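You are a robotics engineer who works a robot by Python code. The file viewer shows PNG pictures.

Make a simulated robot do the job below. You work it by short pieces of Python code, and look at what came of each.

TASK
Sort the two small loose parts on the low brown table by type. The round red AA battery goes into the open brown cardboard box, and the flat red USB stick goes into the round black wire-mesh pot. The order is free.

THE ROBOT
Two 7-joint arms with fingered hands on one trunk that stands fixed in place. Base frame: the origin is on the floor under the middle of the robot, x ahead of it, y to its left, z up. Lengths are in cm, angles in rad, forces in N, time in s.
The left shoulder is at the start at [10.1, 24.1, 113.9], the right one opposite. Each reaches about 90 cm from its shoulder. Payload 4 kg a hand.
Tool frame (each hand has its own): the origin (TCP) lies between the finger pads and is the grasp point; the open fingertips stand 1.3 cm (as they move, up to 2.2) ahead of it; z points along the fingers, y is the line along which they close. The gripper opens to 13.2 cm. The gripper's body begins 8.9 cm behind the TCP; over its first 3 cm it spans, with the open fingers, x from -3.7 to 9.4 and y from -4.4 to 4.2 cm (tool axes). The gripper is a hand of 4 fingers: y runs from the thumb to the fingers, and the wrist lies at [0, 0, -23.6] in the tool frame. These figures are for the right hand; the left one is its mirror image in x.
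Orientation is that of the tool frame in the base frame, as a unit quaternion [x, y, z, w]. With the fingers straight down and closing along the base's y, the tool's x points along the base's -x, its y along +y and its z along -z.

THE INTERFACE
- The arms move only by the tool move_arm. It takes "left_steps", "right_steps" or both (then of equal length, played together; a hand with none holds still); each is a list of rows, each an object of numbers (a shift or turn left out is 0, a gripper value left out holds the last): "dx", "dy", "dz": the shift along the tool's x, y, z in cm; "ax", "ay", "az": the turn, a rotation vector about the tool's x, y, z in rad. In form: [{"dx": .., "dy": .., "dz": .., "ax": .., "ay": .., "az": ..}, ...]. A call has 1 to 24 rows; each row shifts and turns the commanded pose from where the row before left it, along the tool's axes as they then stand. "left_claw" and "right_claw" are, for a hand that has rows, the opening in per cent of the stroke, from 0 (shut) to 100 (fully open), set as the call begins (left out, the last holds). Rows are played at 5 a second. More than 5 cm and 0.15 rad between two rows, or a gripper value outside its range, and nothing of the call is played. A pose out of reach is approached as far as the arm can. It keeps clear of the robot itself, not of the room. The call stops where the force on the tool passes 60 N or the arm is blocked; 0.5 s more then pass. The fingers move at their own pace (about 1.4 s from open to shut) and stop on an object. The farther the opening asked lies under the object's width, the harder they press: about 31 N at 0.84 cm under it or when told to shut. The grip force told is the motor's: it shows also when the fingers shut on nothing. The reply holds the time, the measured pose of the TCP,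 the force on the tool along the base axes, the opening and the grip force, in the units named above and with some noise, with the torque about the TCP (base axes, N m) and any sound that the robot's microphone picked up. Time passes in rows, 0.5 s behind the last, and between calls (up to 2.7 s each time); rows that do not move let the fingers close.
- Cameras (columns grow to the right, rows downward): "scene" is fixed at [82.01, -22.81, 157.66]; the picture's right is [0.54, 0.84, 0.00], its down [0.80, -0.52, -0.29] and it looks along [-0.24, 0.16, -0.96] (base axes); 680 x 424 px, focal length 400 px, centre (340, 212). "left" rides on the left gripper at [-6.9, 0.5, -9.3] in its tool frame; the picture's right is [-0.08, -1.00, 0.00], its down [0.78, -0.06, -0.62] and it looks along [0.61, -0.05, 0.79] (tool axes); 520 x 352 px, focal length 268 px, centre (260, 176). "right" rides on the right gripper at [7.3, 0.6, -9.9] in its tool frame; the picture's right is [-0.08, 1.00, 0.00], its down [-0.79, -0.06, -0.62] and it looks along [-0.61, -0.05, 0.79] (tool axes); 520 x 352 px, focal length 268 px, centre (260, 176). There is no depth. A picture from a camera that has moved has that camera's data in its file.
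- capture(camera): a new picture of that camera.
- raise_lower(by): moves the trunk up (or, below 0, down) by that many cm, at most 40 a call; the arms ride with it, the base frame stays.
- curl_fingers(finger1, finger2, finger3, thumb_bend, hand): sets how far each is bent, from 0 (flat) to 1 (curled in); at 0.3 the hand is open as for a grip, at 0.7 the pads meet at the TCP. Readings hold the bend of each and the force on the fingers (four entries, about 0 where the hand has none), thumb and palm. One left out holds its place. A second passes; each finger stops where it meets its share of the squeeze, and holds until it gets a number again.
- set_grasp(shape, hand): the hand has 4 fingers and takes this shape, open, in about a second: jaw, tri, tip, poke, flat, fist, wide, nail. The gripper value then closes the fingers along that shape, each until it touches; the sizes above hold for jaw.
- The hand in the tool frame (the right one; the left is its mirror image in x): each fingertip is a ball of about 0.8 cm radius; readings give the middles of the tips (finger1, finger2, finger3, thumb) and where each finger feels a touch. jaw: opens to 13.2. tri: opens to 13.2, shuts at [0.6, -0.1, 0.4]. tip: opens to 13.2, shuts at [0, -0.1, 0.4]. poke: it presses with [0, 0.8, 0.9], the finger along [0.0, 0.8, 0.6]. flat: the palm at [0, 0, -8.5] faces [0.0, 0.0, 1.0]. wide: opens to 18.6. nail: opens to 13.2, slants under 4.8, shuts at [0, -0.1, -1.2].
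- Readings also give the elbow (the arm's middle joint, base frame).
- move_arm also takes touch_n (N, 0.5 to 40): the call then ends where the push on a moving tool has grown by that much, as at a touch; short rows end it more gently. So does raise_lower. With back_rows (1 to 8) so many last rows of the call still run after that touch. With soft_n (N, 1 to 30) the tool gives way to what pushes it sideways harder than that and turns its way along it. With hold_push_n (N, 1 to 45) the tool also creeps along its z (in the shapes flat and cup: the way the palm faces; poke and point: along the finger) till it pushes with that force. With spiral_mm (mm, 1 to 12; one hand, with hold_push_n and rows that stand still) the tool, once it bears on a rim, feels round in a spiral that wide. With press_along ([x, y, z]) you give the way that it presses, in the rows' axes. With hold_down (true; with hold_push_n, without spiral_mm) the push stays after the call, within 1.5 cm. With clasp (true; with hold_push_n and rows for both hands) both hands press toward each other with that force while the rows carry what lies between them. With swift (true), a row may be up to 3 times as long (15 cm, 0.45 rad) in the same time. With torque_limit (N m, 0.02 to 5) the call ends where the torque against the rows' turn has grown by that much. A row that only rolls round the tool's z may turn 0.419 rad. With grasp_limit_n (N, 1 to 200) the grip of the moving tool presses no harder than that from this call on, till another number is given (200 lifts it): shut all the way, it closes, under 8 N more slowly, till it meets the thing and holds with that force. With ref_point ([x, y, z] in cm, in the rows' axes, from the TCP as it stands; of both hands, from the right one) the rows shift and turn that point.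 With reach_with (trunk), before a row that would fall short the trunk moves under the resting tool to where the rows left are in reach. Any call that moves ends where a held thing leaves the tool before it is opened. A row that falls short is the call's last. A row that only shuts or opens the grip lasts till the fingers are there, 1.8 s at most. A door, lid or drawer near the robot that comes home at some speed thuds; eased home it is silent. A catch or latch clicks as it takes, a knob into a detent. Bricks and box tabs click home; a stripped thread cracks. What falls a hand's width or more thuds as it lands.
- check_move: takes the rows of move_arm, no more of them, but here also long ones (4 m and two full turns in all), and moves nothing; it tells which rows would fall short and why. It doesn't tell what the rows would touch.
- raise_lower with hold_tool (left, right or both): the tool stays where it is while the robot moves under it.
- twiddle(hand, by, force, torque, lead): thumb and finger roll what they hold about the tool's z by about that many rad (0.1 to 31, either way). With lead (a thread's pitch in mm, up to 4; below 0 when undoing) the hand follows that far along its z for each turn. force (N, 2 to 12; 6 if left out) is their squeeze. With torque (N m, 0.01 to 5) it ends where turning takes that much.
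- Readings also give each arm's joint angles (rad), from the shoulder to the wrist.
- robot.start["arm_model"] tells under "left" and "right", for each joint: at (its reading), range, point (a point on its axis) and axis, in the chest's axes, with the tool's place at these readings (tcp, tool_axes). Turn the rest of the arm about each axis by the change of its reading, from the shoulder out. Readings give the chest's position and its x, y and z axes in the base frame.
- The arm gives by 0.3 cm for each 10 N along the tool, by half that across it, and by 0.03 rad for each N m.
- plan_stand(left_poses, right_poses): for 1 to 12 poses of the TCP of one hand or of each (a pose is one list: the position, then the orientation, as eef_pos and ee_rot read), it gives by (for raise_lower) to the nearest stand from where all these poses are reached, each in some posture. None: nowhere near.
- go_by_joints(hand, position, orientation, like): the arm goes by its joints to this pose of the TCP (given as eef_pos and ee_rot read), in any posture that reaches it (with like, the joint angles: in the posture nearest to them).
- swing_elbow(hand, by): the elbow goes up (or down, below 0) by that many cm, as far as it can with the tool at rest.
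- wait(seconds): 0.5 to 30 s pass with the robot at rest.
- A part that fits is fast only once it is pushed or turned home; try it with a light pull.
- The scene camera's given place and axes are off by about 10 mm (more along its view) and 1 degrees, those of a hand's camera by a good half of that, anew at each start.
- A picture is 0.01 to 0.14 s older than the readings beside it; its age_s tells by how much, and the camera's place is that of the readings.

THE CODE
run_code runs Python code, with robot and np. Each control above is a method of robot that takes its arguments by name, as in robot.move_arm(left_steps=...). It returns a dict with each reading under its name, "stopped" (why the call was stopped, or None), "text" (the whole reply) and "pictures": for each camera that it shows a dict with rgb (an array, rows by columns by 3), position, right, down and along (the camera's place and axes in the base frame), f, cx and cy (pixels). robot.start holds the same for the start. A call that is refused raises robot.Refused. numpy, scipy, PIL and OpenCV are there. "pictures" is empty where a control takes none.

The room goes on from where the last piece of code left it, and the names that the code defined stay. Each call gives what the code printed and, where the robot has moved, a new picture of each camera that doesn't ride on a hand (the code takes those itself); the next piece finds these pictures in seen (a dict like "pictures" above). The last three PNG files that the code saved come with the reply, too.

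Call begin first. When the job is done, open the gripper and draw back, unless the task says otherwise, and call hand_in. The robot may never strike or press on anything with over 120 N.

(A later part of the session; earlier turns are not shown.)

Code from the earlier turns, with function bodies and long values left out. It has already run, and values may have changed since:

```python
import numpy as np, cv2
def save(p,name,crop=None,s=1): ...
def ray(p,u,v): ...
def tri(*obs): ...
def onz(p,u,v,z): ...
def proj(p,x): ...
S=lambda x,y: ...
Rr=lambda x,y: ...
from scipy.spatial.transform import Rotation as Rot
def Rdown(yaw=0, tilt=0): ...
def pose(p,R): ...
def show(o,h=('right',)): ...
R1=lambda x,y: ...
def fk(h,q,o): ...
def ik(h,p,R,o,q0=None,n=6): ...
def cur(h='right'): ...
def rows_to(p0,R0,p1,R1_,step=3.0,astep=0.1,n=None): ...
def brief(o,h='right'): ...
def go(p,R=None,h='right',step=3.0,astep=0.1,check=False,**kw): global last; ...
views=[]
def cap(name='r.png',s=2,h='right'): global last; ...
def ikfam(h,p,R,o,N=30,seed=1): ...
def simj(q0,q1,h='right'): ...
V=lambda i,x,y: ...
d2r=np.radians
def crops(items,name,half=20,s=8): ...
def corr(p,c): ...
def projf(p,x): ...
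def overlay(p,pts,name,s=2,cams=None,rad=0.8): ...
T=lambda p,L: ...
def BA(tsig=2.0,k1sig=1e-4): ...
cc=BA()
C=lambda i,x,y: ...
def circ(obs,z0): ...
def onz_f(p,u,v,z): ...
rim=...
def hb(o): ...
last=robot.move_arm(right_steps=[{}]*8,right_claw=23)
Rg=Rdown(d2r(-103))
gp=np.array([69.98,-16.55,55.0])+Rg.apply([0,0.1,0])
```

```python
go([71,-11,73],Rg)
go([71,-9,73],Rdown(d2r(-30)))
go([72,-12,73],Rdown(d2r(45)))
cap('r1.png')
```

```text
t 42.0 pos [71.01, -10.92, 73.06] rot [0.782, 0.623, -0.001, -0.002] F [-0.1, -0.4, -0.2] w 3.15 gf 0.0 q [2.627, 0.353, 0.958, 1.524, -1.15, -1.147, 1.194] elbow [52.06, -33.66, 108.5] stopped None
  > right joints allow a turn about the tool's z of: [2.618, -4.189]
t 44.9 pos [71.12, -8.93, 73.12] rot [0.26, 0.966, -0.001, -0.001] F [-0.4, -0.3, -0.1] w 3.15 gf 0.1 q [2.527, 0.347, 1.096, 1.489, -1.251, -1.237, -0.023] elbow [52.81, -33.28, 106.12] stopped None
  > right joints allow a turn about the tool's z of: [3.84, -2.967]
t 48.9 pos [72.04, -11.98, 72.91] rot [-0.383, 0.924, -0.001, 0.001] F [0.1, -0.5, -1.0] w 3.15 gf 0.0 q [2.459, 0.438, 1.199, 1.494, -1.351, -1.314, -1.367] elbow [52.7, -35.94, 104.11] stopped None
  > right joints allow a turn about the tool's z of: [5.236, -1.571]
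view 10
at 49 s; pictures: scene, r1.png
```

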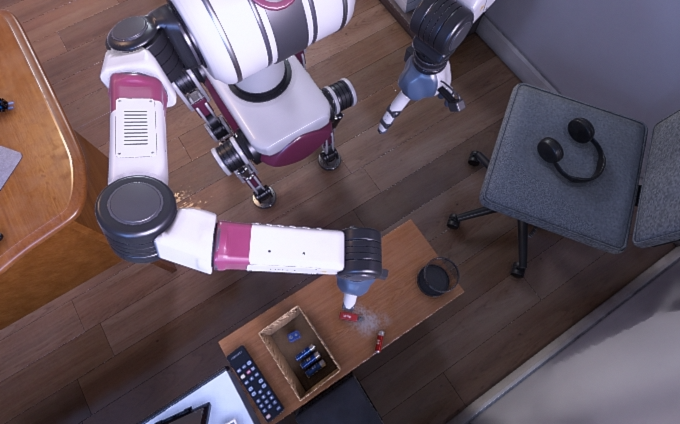

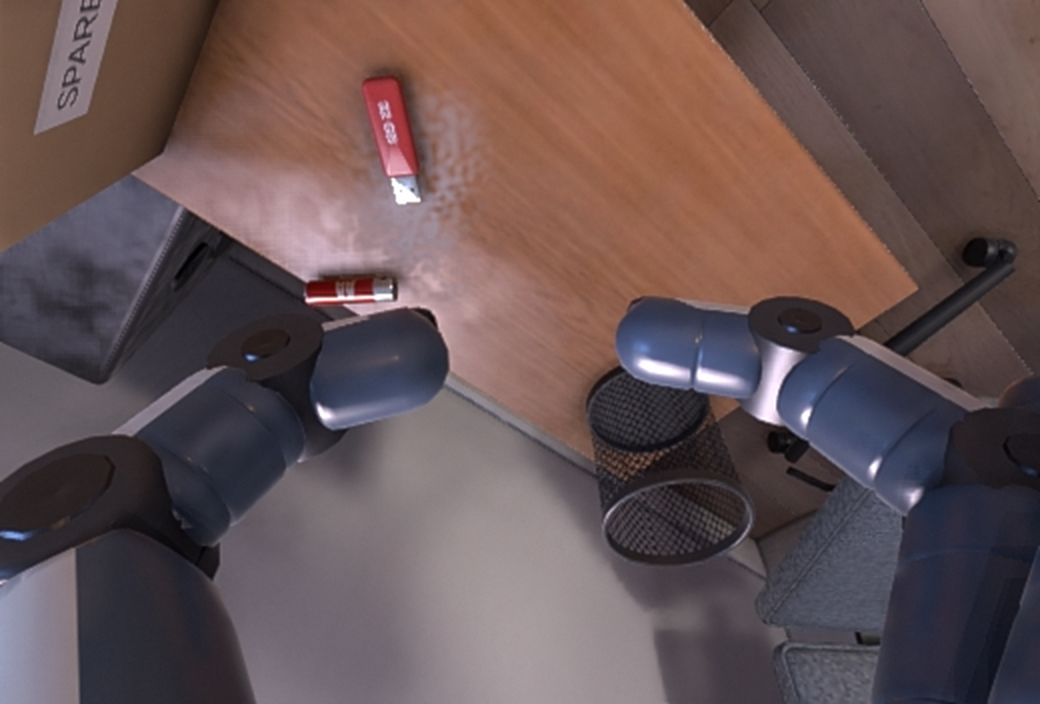

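```python
for a in [(363,80),(397,77),(386,176),(418,174),(394,204),(422,202),(388,123)]: print(onz(*C(10,*a),55.8))
print('text',tri(C(10,388,123),C(8,806,160)))
print('bat',onz(*C(10,305,293),55.7),onz(*C(10,396,289),55.7))
rim2=rim+[C(10,*a) for a in [(604,522),(622,493),(660,479),(700,478),(735,490),(752,513),(738,542),(700,558),(660,561),(620,548)]]
print('pot rim',circ(rim2,[81,5,64,4]))
Rg=Rdown(d2r(45))
go([77,-12.5,72],Rg)
go([77.2,-13.5,62],Rg,step=2,touch_n=4)
cap('r1.png')
save(robot.capture(camera='scene')['pictures']['scene'],'s1.png',(260,220,470,400),5)
```

```text
[ 75.89 -18.12  55.8 ]
[ 74.8  -17.04  55.8 ]
[ 78.9  -15.04  55.8 ]
[ 77.79 -13.91  55.8 ]
[ 79.86 -13.96  55.8 ]
[ 78.85 -12.95  55.8 ]
[ 76.71 -16.3   55.8 ]
text (array([ 76.61, -16.31,  56.02]), [0.02, 0.02])
bat [ 87.74 -14.91  55.7 ] [ 84.12 -11.13  55.7 ]
pot rim (array([81.15,  6.91, 64.43,  3.99]), np.float64(0.27))
t 49.8 pos [76.94, -12.58, 71.82] rot [-0.383, 0.924, 0.001, -0.003] F [0.3, -0.8, 0.3] w 3.15 gf 0.0 q [2.407, 0.347, 1.196, 1.227, -1.307, -1.333, -1.539] elbow [53.77, -33.17, 102.46] stopped None
  > right joints allow a turn about the tool's z of: [5.236, -1.396]
t 54.2 pos [77.28, -13.43, 62.19] rot [-0.384, 0.923, -0.002, 0.003] F [0.5, 0.1, 0.0] w 3.15 gf 0.2 q [2.255, 0.326, 1.145, 1.161, -1.389, -1.185, -1.56] elbow [54.39, -32.59, 97.03] stopped None
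  > right joints allow a turn about the tool's z of: [5.236, -1.396]
view 11
at 54 s; pictures: scene, r1.png, s1.png
```

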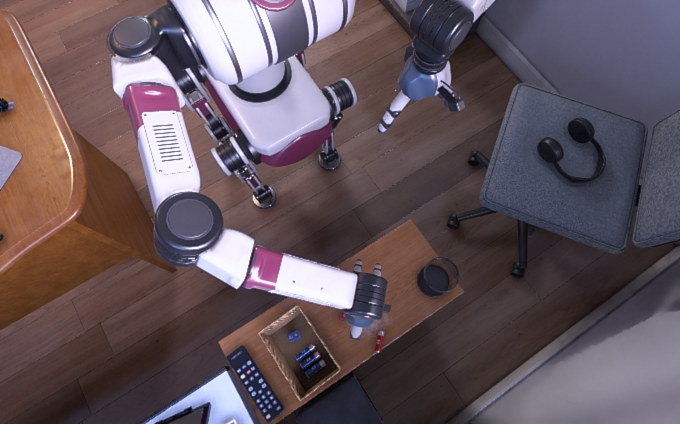

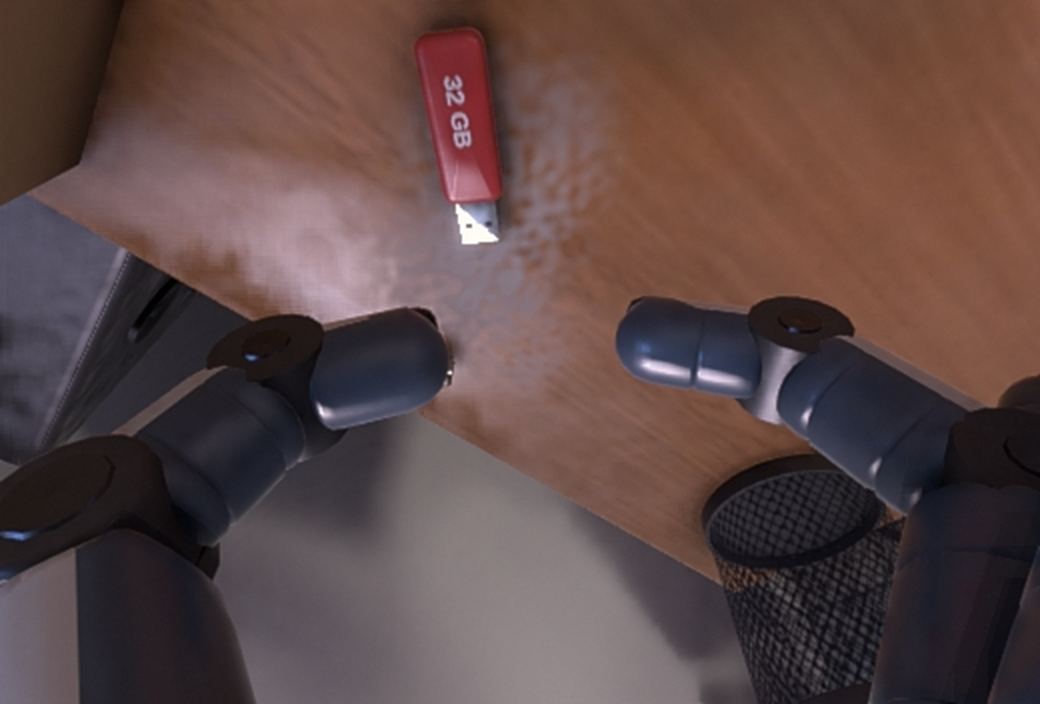

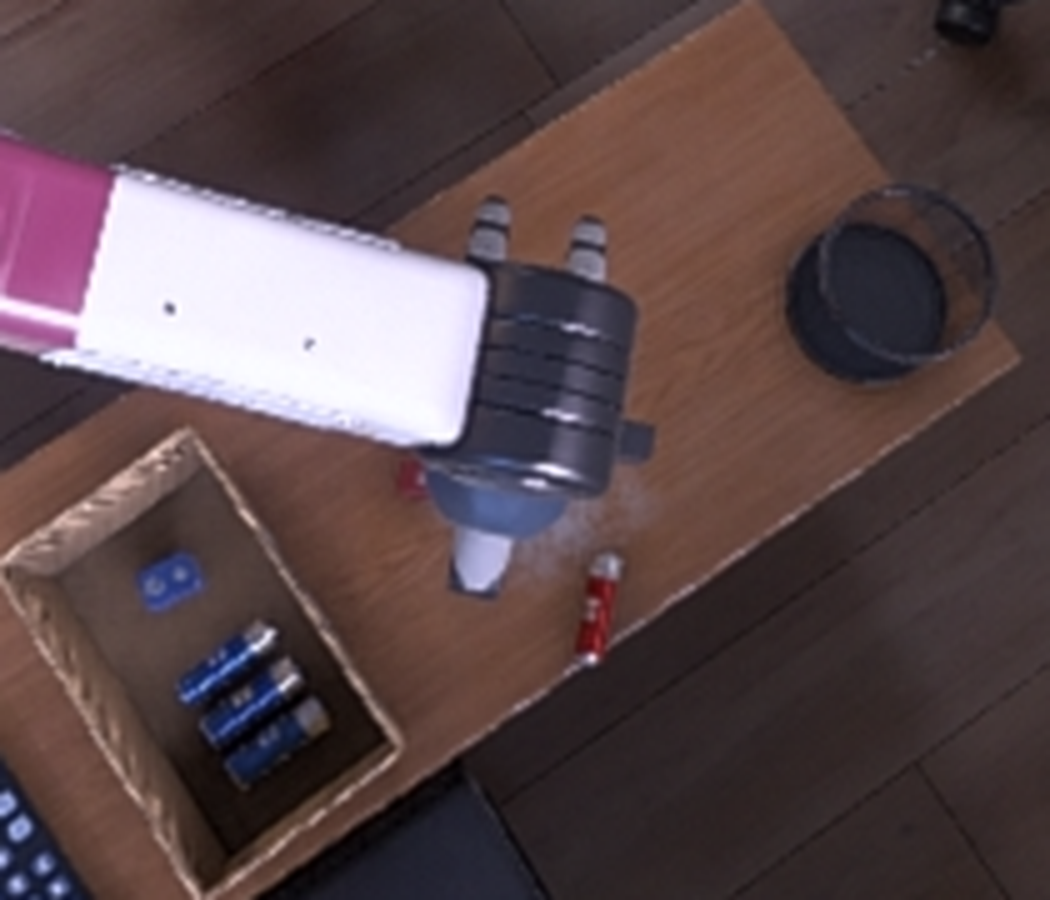

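```python
P=[onz(*C(11,*a),55.85) for a in [(417,36),(482,27),(447,203),(502,200)]];print(np.array(P))
e0=(P[0]+P[1])/2;e1=(P[2]+P[3])/2;u=(e1-e0)/np.linalg.norm(e1-e0);print(e0,e1,u,np.degrees(np.arctan2(u[1],u[0])))
print('text',tri(C(10,388,123),C(8,806,160),C(11,457,111)))
Rg=Rdown(d2r(46))
gp=e1-0.85*u+Rg.apply([0,0.1,0]);print(gp)
go([gp[0],gp[1],57.6],Rg,step=1.0,touch_n=3)
cap('r1.png')
save(robot.capture(camera='scene')['pictures']['scene'],'s1.png',(260,220,470,400),5)
```

```text
[[ 75.92 -18.37  55.85]
 [ 74.72 -17.27  55.85]
 [ 78.93 -15.27  55.85]
 [ 77.79 -14.1   55.85]]
[ 75.32 -17.82  55.85] [ 78.36  -14.685  55.85 ] [0.69614584 0.71790039 0.        ] 45.88140399658196
text (array([ 76.74, -16.44,  55.68]), [0.14, 0.02, 0.12])
[ 77.69634206 -15.2257495   55.85      ]
t 56.6 pos [77.73, -15.37, 57.48] rot [-0.387, 0.922, 0.0, 0.001] F [0.7, 0.5, 0.3] w 3.15 gf 0.0 q [2.18, 0.318, 1.114, 1.072, -1.389, -1.121, -1.639] elbow [54.02, -32.03, 94.27] stopped None
  > right joints allow a turn about the tool's z of: [4.712, -1.222]
view 12
at 57 s; pictures: scene, r1.png, s1.png
```

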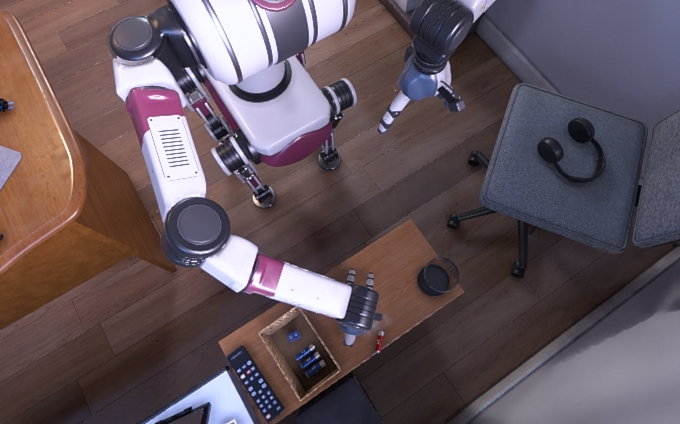

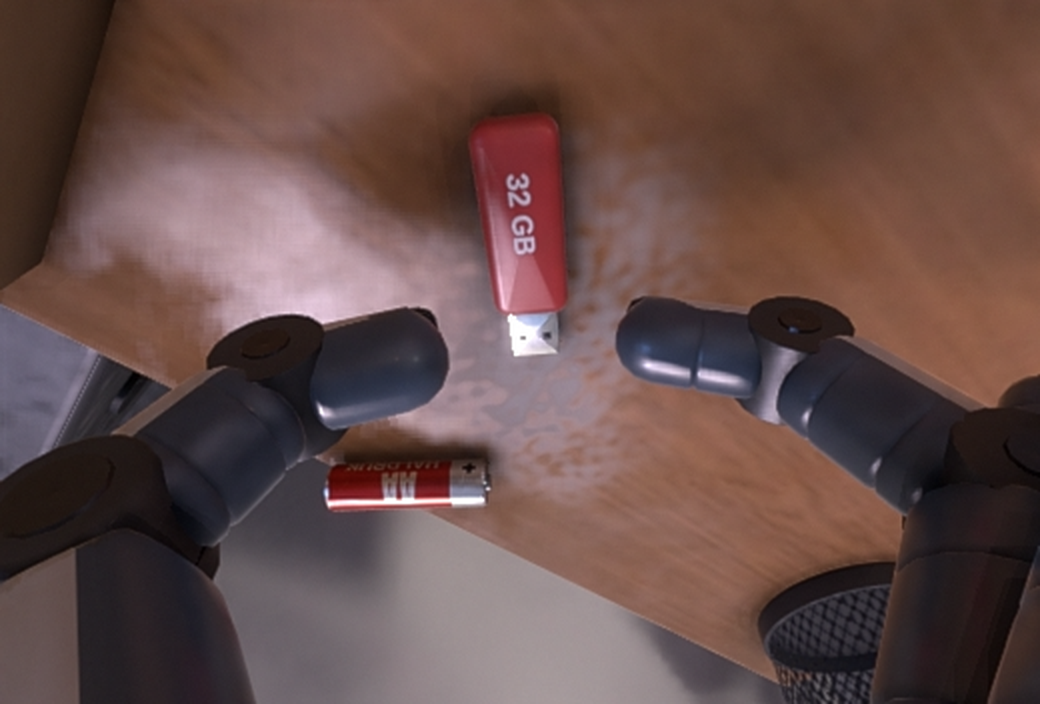

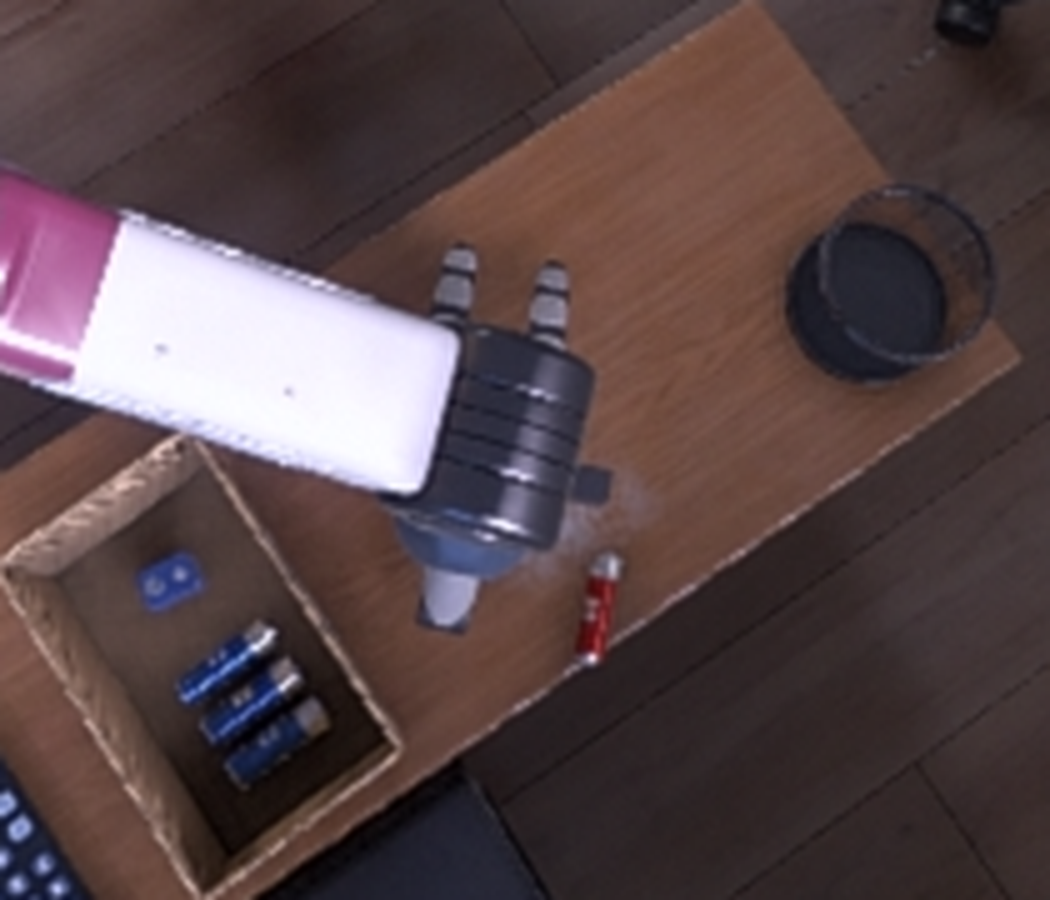

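```python
last=robot.move_arm(right_steps=[{'dz':0.5}]*4,touch_n=2.5);brief(last);hb(last)
last=robot.move_arm(right_steps=[{}]*8,hold_push_n=3);brief(last);hb(last)
cap('r1.png')
```

```text
t 58.0 pos [77.53, -15.38, 55.43] rot [-0.387, 0.922, 0.0, 0.001] F [0.2, -0.9, 0.0] w 3.15 gf 0.0 q [2.119, 0.3, 1.133, 1.021, -1.417, -1.107, -1.656] elbow [53.71, -31.38, 93.06] stopped None
  > right joints allow a turn about the tool's z of: [4.712, -1.222]
nail 3.15 0.0 [[2.31, 10.27, -1.17], [-0.06, 2.33, -1.04], [-2.32, 10.31, -1.21], [0.03, -2.5, -1.27]] [0.01, 0.65, 0.01, 0.5] [0.1, 0.1, 0.0, 0.1, 0.0, 0.0]
t 59.8 pos [77.6, -15.25, 54.8] rot [-0.387, 0.922, 0.0, 0.001] F [-0.6, 0.3, 1.4] w 3.17 gf 0.1 q [2.103, 0.29, 1.129, 0.997, -1.415, -1.096, -1.667] elbow [53.87, -31.3, 92.47] stopped None
  > right joints allow a turn about the tool's z of: [4.712, -1.222]
nail 3.17 0.1 [[2.31, 10.27, -1.17], [-0.06, 2.33, -1.04], [-2.32, 10.31, -1.21], [0.03, -2.5, -1.27]] [0.01, 0.66, 0.01, 0.5] [0.0, 1.2, 0.0, 0.0, 0.9, 0.1]
view 13
at 60 s; pictures: scene, r1.png
```

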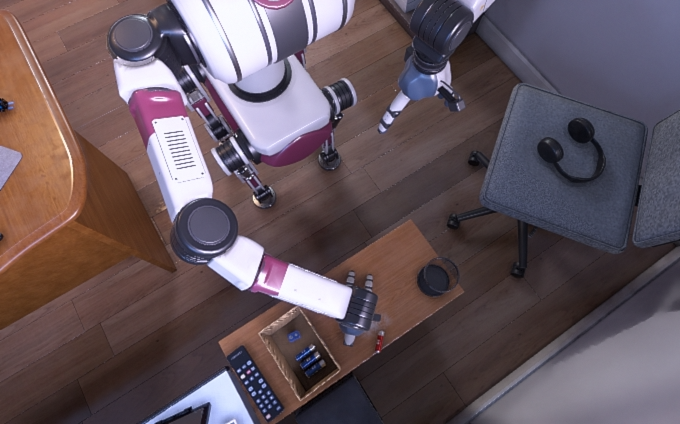

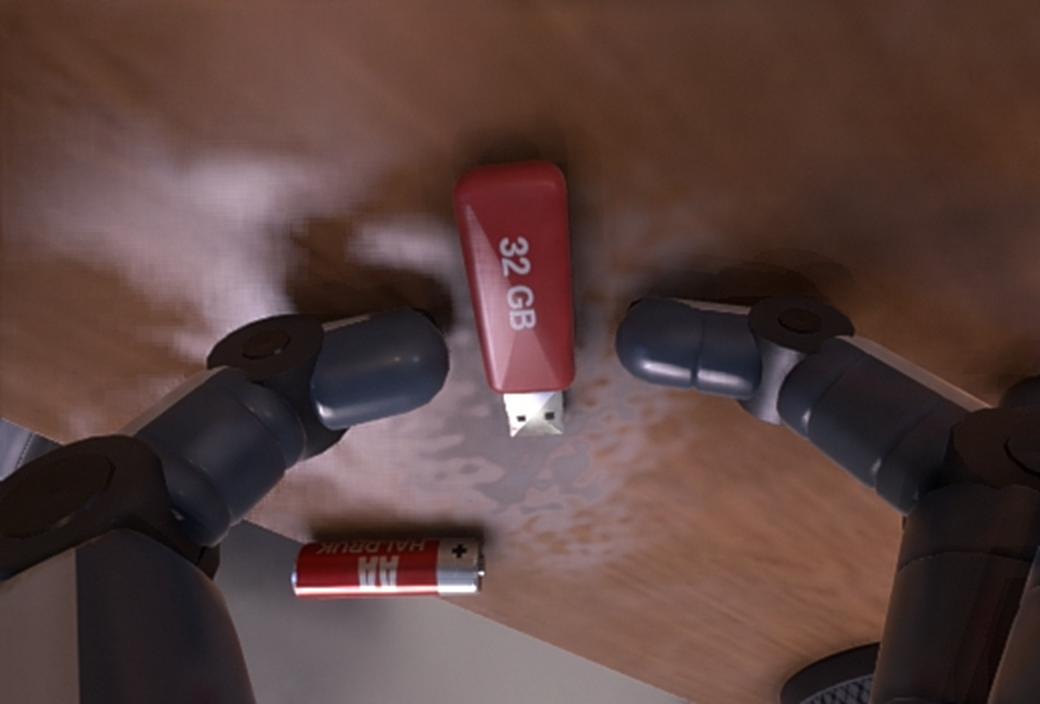

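```python
last=robot.move_arm(right_steps=[{}]*10,right_claw=0,grasp_limit_n=5,hold_push_n=3);brief(last);hb(last)
cap('r1.png')
last=robot.move_arm(right_steps=[{'dz':-0.8}]*3);brief(last);hb(last)
cap('r2.png')
```

```text
t 62.4 pos [77.5, -15.18, 54.87] rot [-0.387, 0.922, 0.008, -0.005] F [-1.4, 1.3, 6.2] w 1.38 gf 5.4 q [2.101, 0.286, 1.138, 0.979, -1.391, -1.114, -1.693] elbow [53.87, -30.96, 92.34] stopped None
  > right joints allow a turn about the tool's z of: [4.712, -1.222]
nail 1.38 5.4 [[2.34, 9.39, -0.46], [-0.04, 1.33, -1.12], [-2.22, 9.38, -0.53], [-0.03, -1.82, -1.33]] [0.1, 0.72, 0.1, 0.54] [3.3, 3.9, 3.1, 0.0, 3.9, 0.0]
view 14
t 63.5 pos [77.62, -15.32, 57.08] rot [-0.388, 0.922, 0.001, 0.0] F [-0.7, 0.3, -0.1] w 1.37 gf 5.0 q [2.154, 0.311, 1.126, 1.045, -1.393, -1.122, -1.655] elbow [54.27, -31.74, 94.04] stopped None
  > right joints allow a turn about the tool's z of: [4.712, -1.222]
nail 1.37 5.0 [[2.31, 8.26, 0.13], [-0.04, 1.33, -1.12], [-2.35, 8.61, 0.0], [-0.03, -1.82, -1.33]] [0.22, 0.72, 0.18, 0.54] [0.0, 4.0, 0.1, 0.1, 4.0, 0.1]
view 15
at 63 s; pictures: scene, r1.png, r2.png
```

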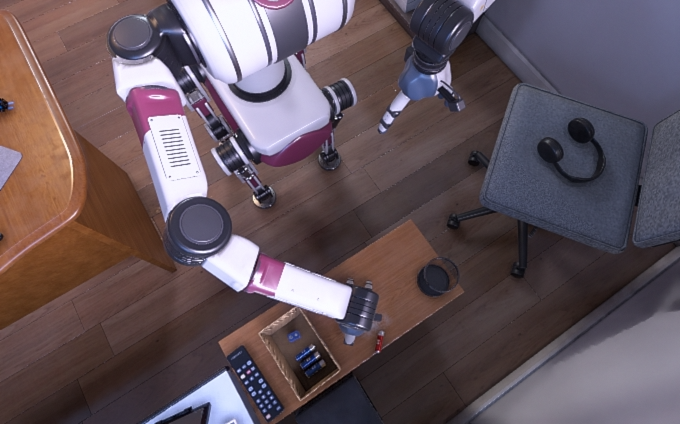

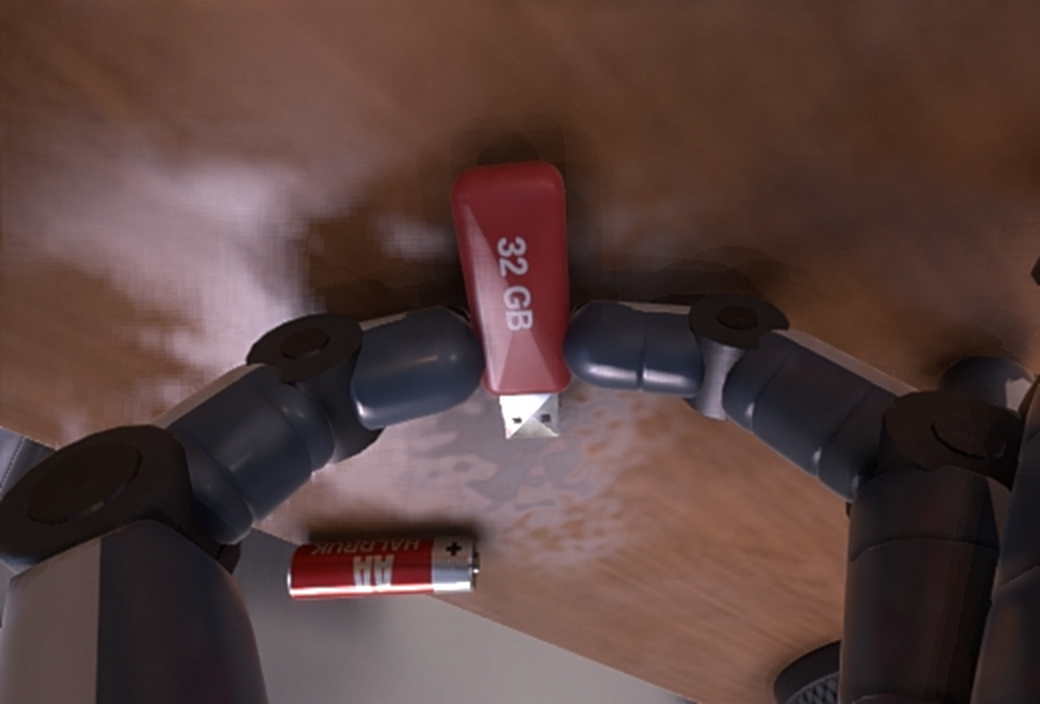

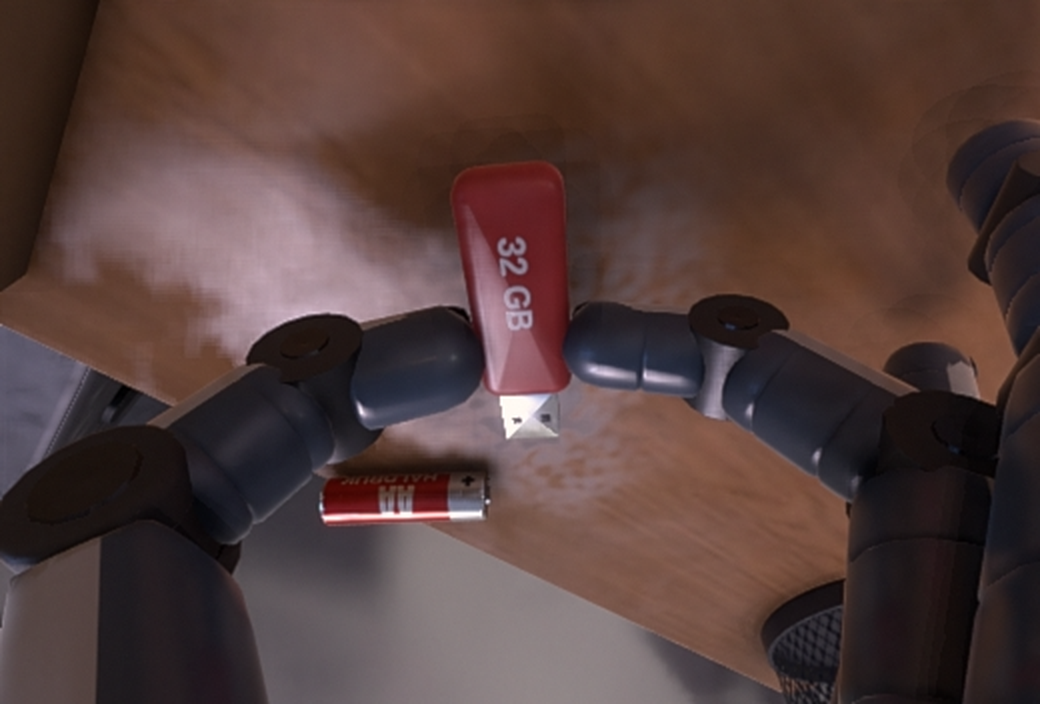

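```python
for i in range(3):
    last=robot.wait(seconds=1.0);hb(last)
cap('r2.png')
```

```text
nail 1.37 4.8 [[2.31, 8.26, 0.13], [-0.04, 1.33, -1.12], [-2.35, 8.61, 0.0], [-0.03, -1.82, -1.33]] [0.22, 0.72, 0.18, 0.54] [0.1, 3.8, 0.0, 0.1, 3.9, 0.0]
nail 1.37 5.5 [[2.31, 8.26, 0.13], [-0.04, 1.33, -1.12], [-2.35, 8.61, 0.0], [-0.03, -1.82, -1.33]] [0.22, 0.72, 0.18, 0.54] [0.0, 4.0, 0.1, 0.0, 4.1, 0.0]
nail 1.37 5.3 [[2.31, 8.26, 0.13], [-0.04, 1.33, -1.12], [-2.35, 8.61, 0.0], [-0.03, -1.82, -1.33]] [0.22, 0.72, 0.18, 0.54] [0.0, 3.9, 0.1, 0.0, 4.0, 0.0]
view 16
at 66 s; pictures: scene, r2.png
```

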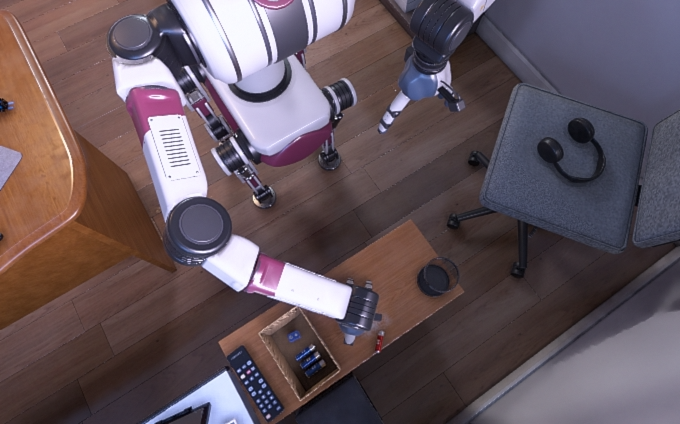

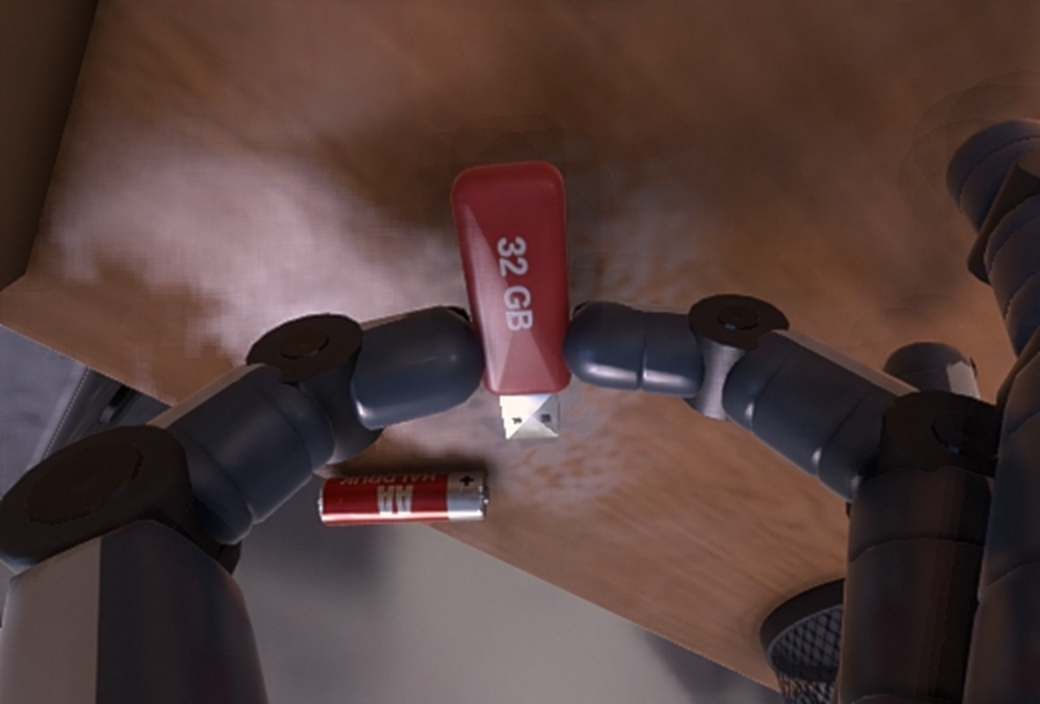

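```python
def Raz(az,t): return Rot.from_euler('z',d2r(az))*Rot.from_euler('y',-d2r(t))*Rot.from_quat([0,1,0,0])
go([77.6,-13.5,64],Rg,step=1.0)
go([77,-8,72],Rg,step=2.0)
Rp=Raz(35,55)
potc=np.array([81.2,6.95])
stick_c=np.array([0.55,-0.2,-0.6])
tp=np.r_[potc,0]-Rp.apply(stick_c);print(tp)
go([tp[0],tp[1],72],Rp,check=True)
```

```text
t 68.5 pos [77.44, -13.42, 63.98] rot [-0.392, 0.92, 0.001, 0.0] F [-0.4, 0.2, -0.4] w 1.37 gf 5.1 q [2.271, 0.321, 1.152, 1.14, -1.361, -1.215, -1.602] elbow [54.05, -32.44, 97.85] stopped None
  > right joints allow a turn about the tool's z of: [4.712, -1.396]
t 69.8 pos [77.16, -8.01, 72.03] rot [-0.392, 0.92, -0.002, -0.003] F [-0.2, 0.3, -0.4] w 1.37 gf 4.7 q [2.384, 0.227, 1.201, 1.133, -1.292, -1.34, -1.531] elbow [54.4, -29.02, 102.17] stopped None
  > right joints allow a turn about the tool's z of: [5.061, -1.396]
[81.74630623  7.57668266  0.10638776]
every row is in reach
right fingertips at the last pose, as now bent (base frame): [[76.0, 13.6, 70.1], [80.3, 8.1, 72.6], [77.9, 15.3, 73.9], [81.9, 5.4, 72.7]]
at 70 s; pictures: scene
```

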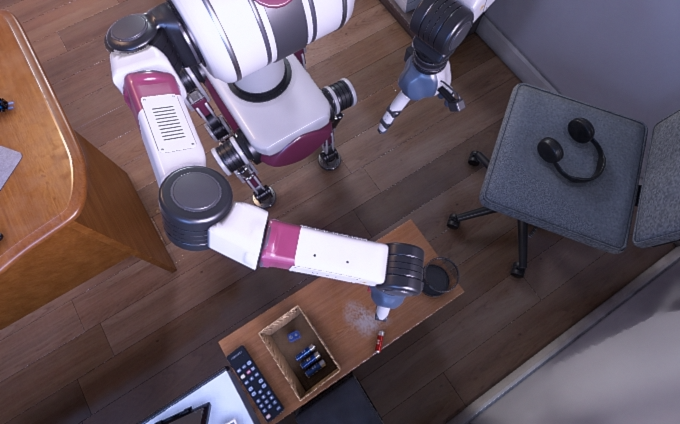

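```python
go([tp[0],tp[1],72],Rp,step=1.5,astep=0.07);hb(last)
cap('r1.png')
save(robot.capture(camera='scene')['pictures']['scene'],'s1.png',(330,190,500,340),6)
go([tp[0],tp[1],65.3],Rp,check=True)
```

```text
t 73.3 pos [81.77, 7.55, 72.04] rot [-0.266, 0.846, 0.139, 0.441] F [-0.5, -0.1, -0.6] w 1.37 gf 5.2 q [2.173, 0.302, 1.285, 1.559, -2.592, -0.665, -0.302] elbow [54.15, -31.66, 95.23] stopped None
  > right joints allow a turn about the tool's z of: [4.363, -3.491]
nail 1.37 5.2 [[2.31, 8.26, 0.13], [-0.04, 1.33, -1.12], [-2.35, 8.61, 0.0], [-0.03, -1.82, -1.33]] [0.22, 0.72, 0.18, 0.54] [0.1, 3.8, 0.0, 0.0, 3.8, 0.0]
view 17
every row is in reach
right fingertips at the last pose, as now bent (base frame): [[76.0, 13.7, 63.3], [80.3, 8.1, 65.9], [78.0, 15.4, 67.2], [82.0, 5.5, 66.0]]
at 73 s; pictures: scene, r1.png, s1.png
```

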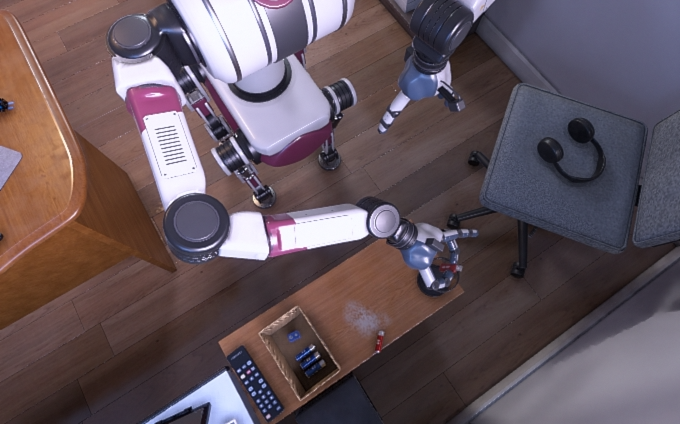

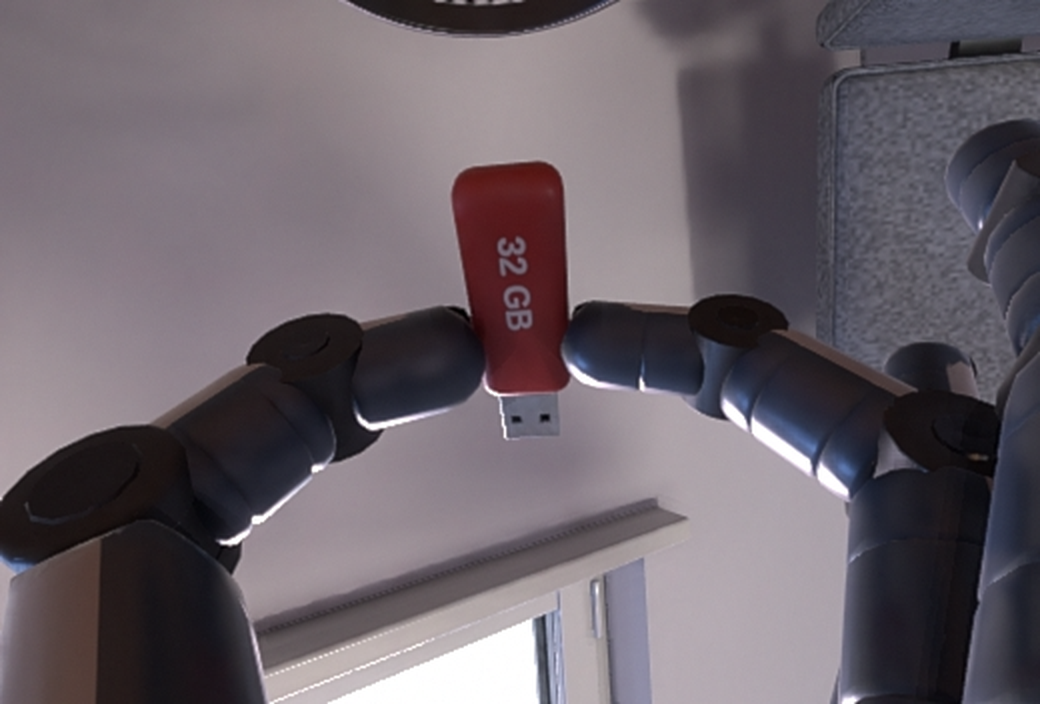

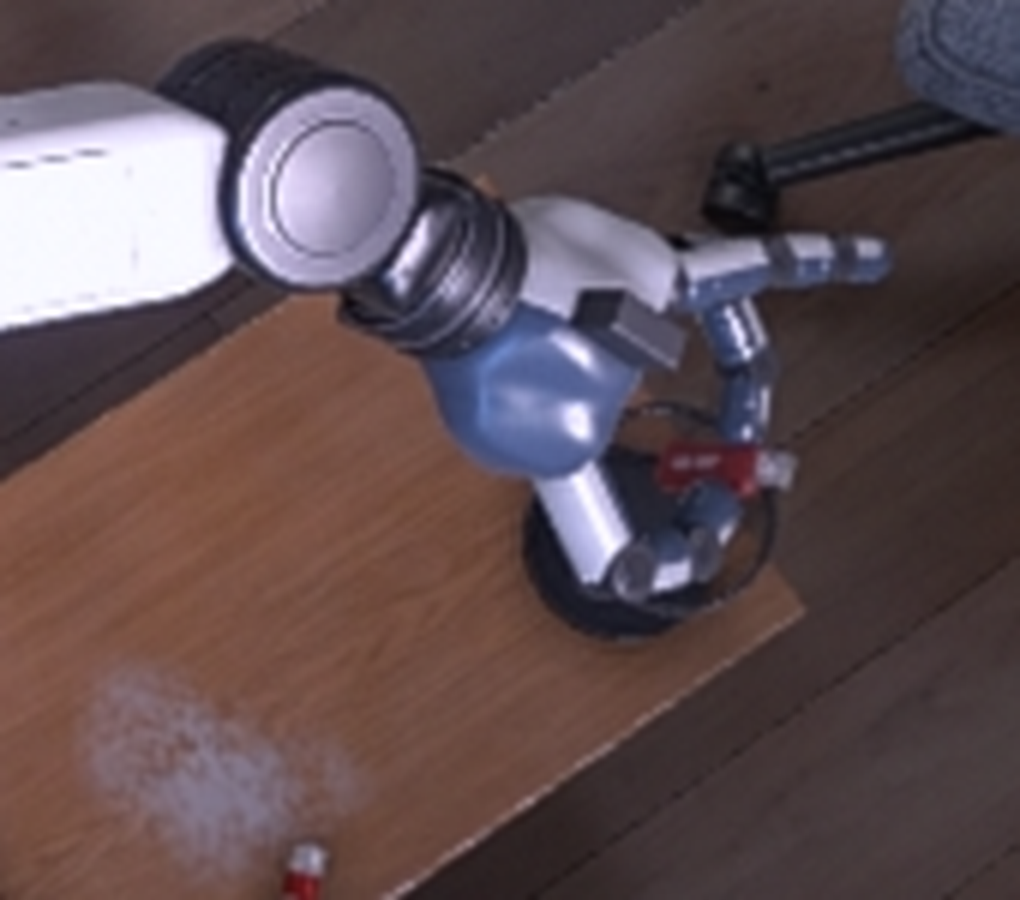

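```python
go([tp[0],tp[1],67.8],Rp,step=1.0,touch_n=2.5);hb(last)
p=cap(None)
ring=[np.array([81.2+4.0*np.cos(a),6.95+4.0*np.sin(a),64.4]) for a in np.linspace(0,2*np.pi,40)]
overlay(p,ring,'r1.png',cams=[(corr(p,cc),'lime')],rad=0.04)
save(robot.capture(camera='scene')['pictures']['scene'],'s1.png',(380,210,490,320),8)
```

```text
t 75.4 pos [81.76, 7.52, 67.7] rot [-0.266, 0.846, 0.139, 0.442] F [-0.9, -1.0, -0.7] w 1.37 gf 5.0 q [2.086, 0.283, 1.278, 1.499, -2.697, -0.632, -0.264] elbow [53.99, -30.89, 91.89] stopped None
  > right joints allow a turn about the tool's z of: [4.538, -3.316]
nail 1.37 5.0 [[2.31, 8.26, 0.13], [-0.04, 1.33, -1.12], [-2.35, 8.61, 0.0], [-0.03, -1.82, -1.33]] [0.22, 0.72, 0.18, 0.54] [0.0, 3.8, 0.0, 0.0, 3.9, 0.1]
view 18
at 75 s; pictures: scene, r1.png, s1.png
```

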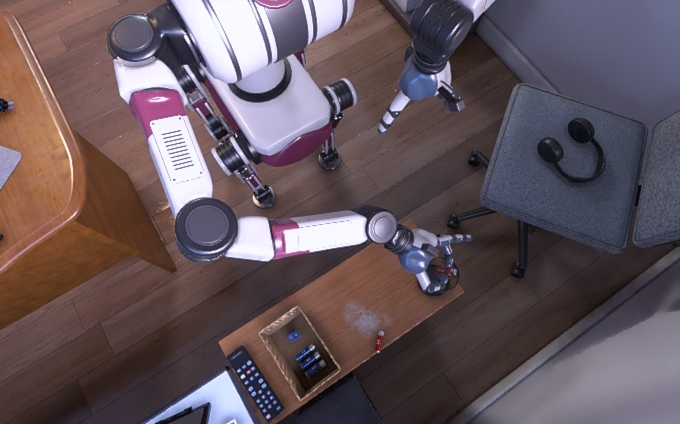

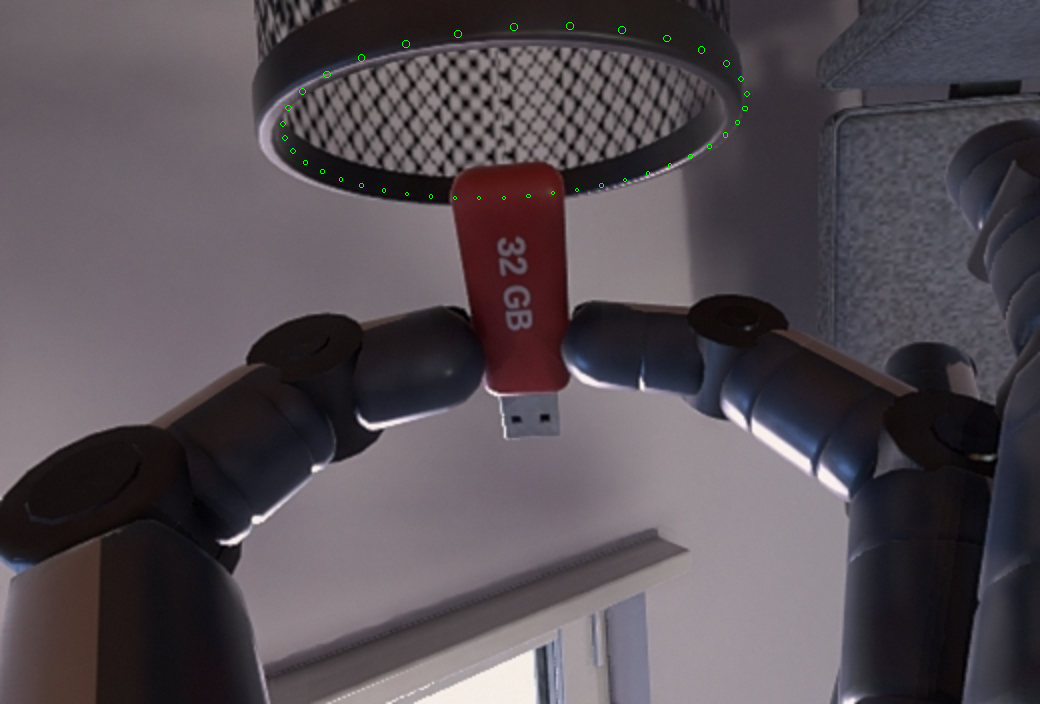

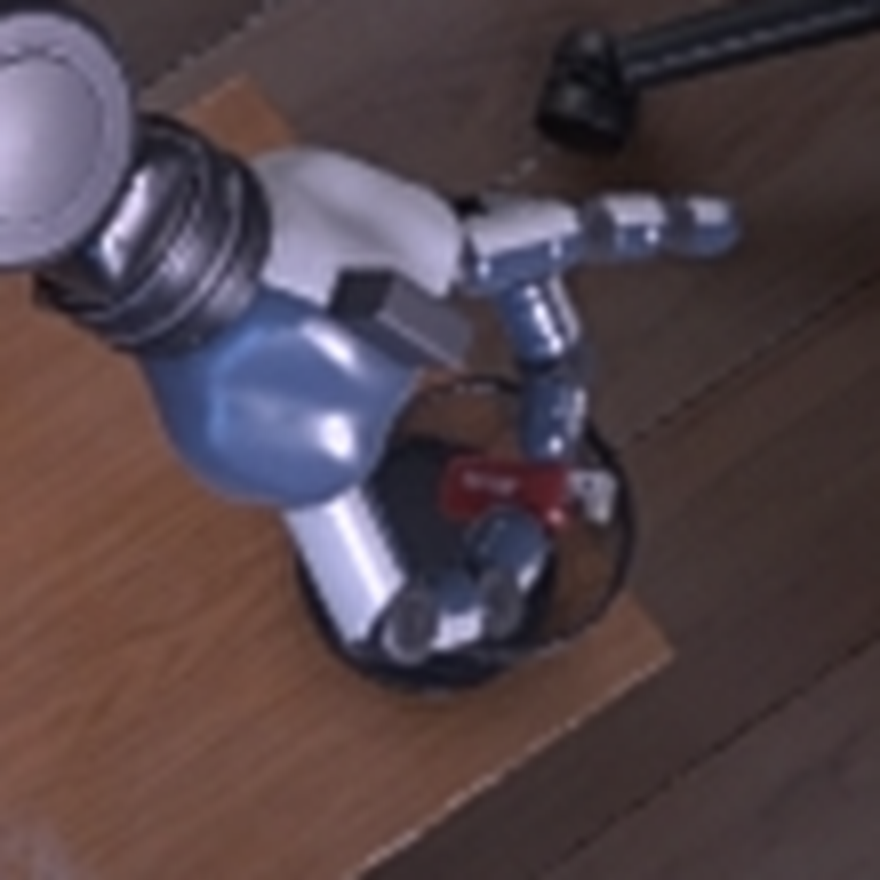

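```python
tp2=tp+Rp.apply([0,-0.2,0])
go([tp2[0],tp2[1],65.5],Rp,step=0.5,touch_n=2.0);hb(last)
p=cap('r1.png')
```

```text
t 76.8 pos [81.81, 7.51, 65.59] rot [-0.266, 0.846, 0.14, 0.441] F [0.0, 0.2, -0.6] w 1.36 gf 5.3 q [2.04, 0.272, 1.276, 1.457, -2.745, -0.607, -0.248] elbow [53.34, -30.67, 90.97] stopped None
  > right joints allow a turn about the tool's z of: [4.538, -3.142]
nail 1.36 5.3 [[2.31, 8.26, 0.13], [-0.04, 1.33, -1.12], [-2.35, 8.61, 0.0], [-0.03, -1.82, -1.33]] [0.22, 0.72, 0.18, 0.54] [0.0, 4.1, 0.0, 0.0, 4.1, 0.0]
view 19
at 77 s; pictures: scene, r1.png
```

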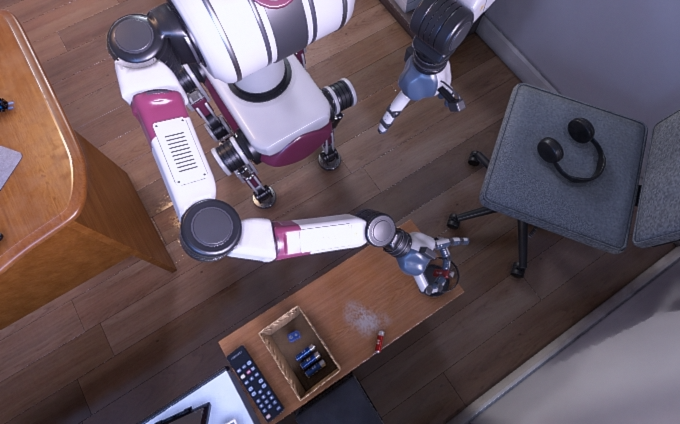

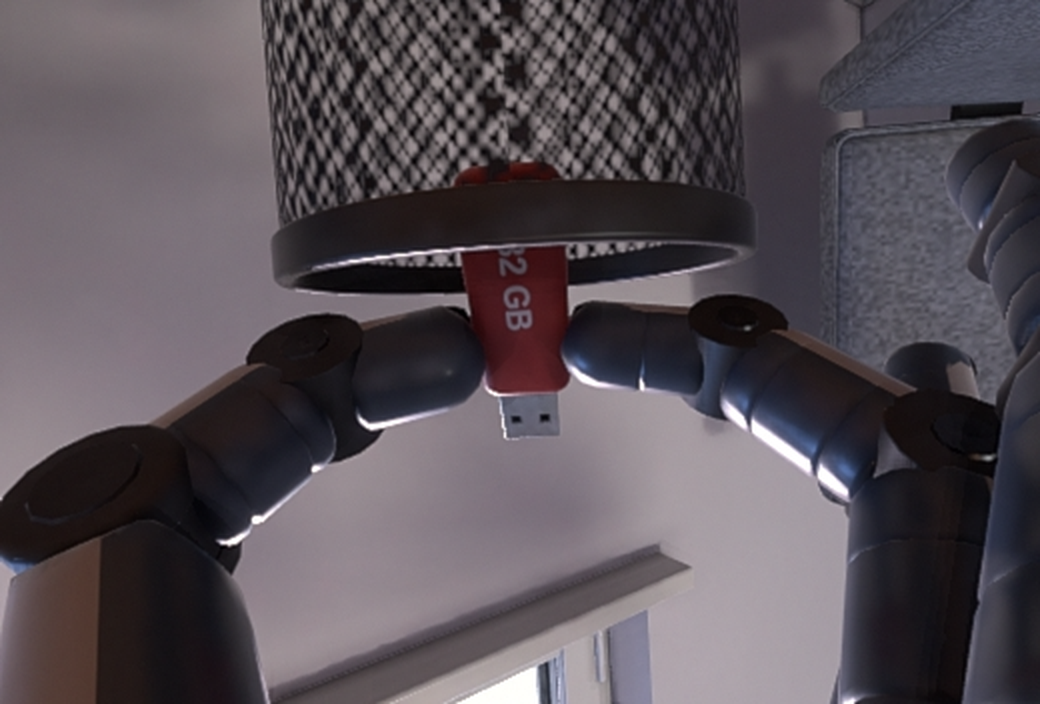

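```python
p0,_=cur()
go([p0[0],p0[1],p0[2]-0.45],Rp,step=0.25,touch_n=2.0)
last=robot.move_arm(right_steps=[{}]*5,right_claw=22);brief(last);hb(last)
cap('r1.png')
p0,_=cur()
go([p0[0],p0[1],73],Rp,step=1.5)
go([74,1,76],Raz(35,5),step=2,astep=0.1)
cap('r2.png')
save(robot.capture(camera='scene')['pictures']['scene'],'s1.png',(380,210,490,320),8)
```

```text
t 77.5 pos [81.88, 7.43, 65.05] rot [-0.266, 0.846, 0.14, 0.441] F [0.6, 0.6, 0.4] w 1.36 gf 4.9 q [2.032, 0.271, 1.276, 1.45, -2.756, -0.602, -0.244] elbow [53.61, -30.69, 90.48] stopped None
  > right joints allow a turn about the tool's z of: [4.538, -3.142]
t 79.6 pos [81.88, 7.43, 65.08] rot [-0.266, 0.846, 0.14, 0.441] F [0.7, 0.4, 0.5] w 2.89 gf 0.1 q [2.032, 0.271, 1.276, 1.45, -2.756, -0.602, -0.244] elbow [53.61, -30.69, 90.48] stopped None
  > right joints allow a turn about the tool's z of: [4.538, -3.142]
nail 2.89 0.1 [[2.25, 10.09, -1.1], [0.01, 2.29, -1.1], [-2.26, 10.31, -1.18], [-0.02, -2.36, -1.21]] [0.02, 0.66, 0.0, 0.5] [0.1, 0.0, 0.1, 0.0, 0.1, 0.1]
view 20
t 81.3 pos [81.82, 7.5, 72.95] rot [-0.268, 0.847, 0.136, 0.438] F [0.0, 0.2, 1.3] w 2.89 gf 0.0 q [2.208, 0.302, 1.279, 1.567, -2.552, -0.67, -0.316] elbow [54.52, -31.24, 96.09] stopped None
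  > right joints allow a turn about the tool's z of: [4.363, -3.491]
t 83.6 pos [74.01, 0.95, 75.91] rot [-0.299, 0.953, 0.015, 0.043] F [-0.6, 0.4, -0.3] w 2.89 gf 0.0 q [2.47, 0.138, 1.243, 1.264, -1.297, -1.285, -1.115] elbow [54.23, -26.08, 104.84] stopped None
  > right joints allow a turn about the tool's z of: [4.538, -1.92]
view 21
at 84 s; pictures: scene, r1.png, r2.png, s1.png
```

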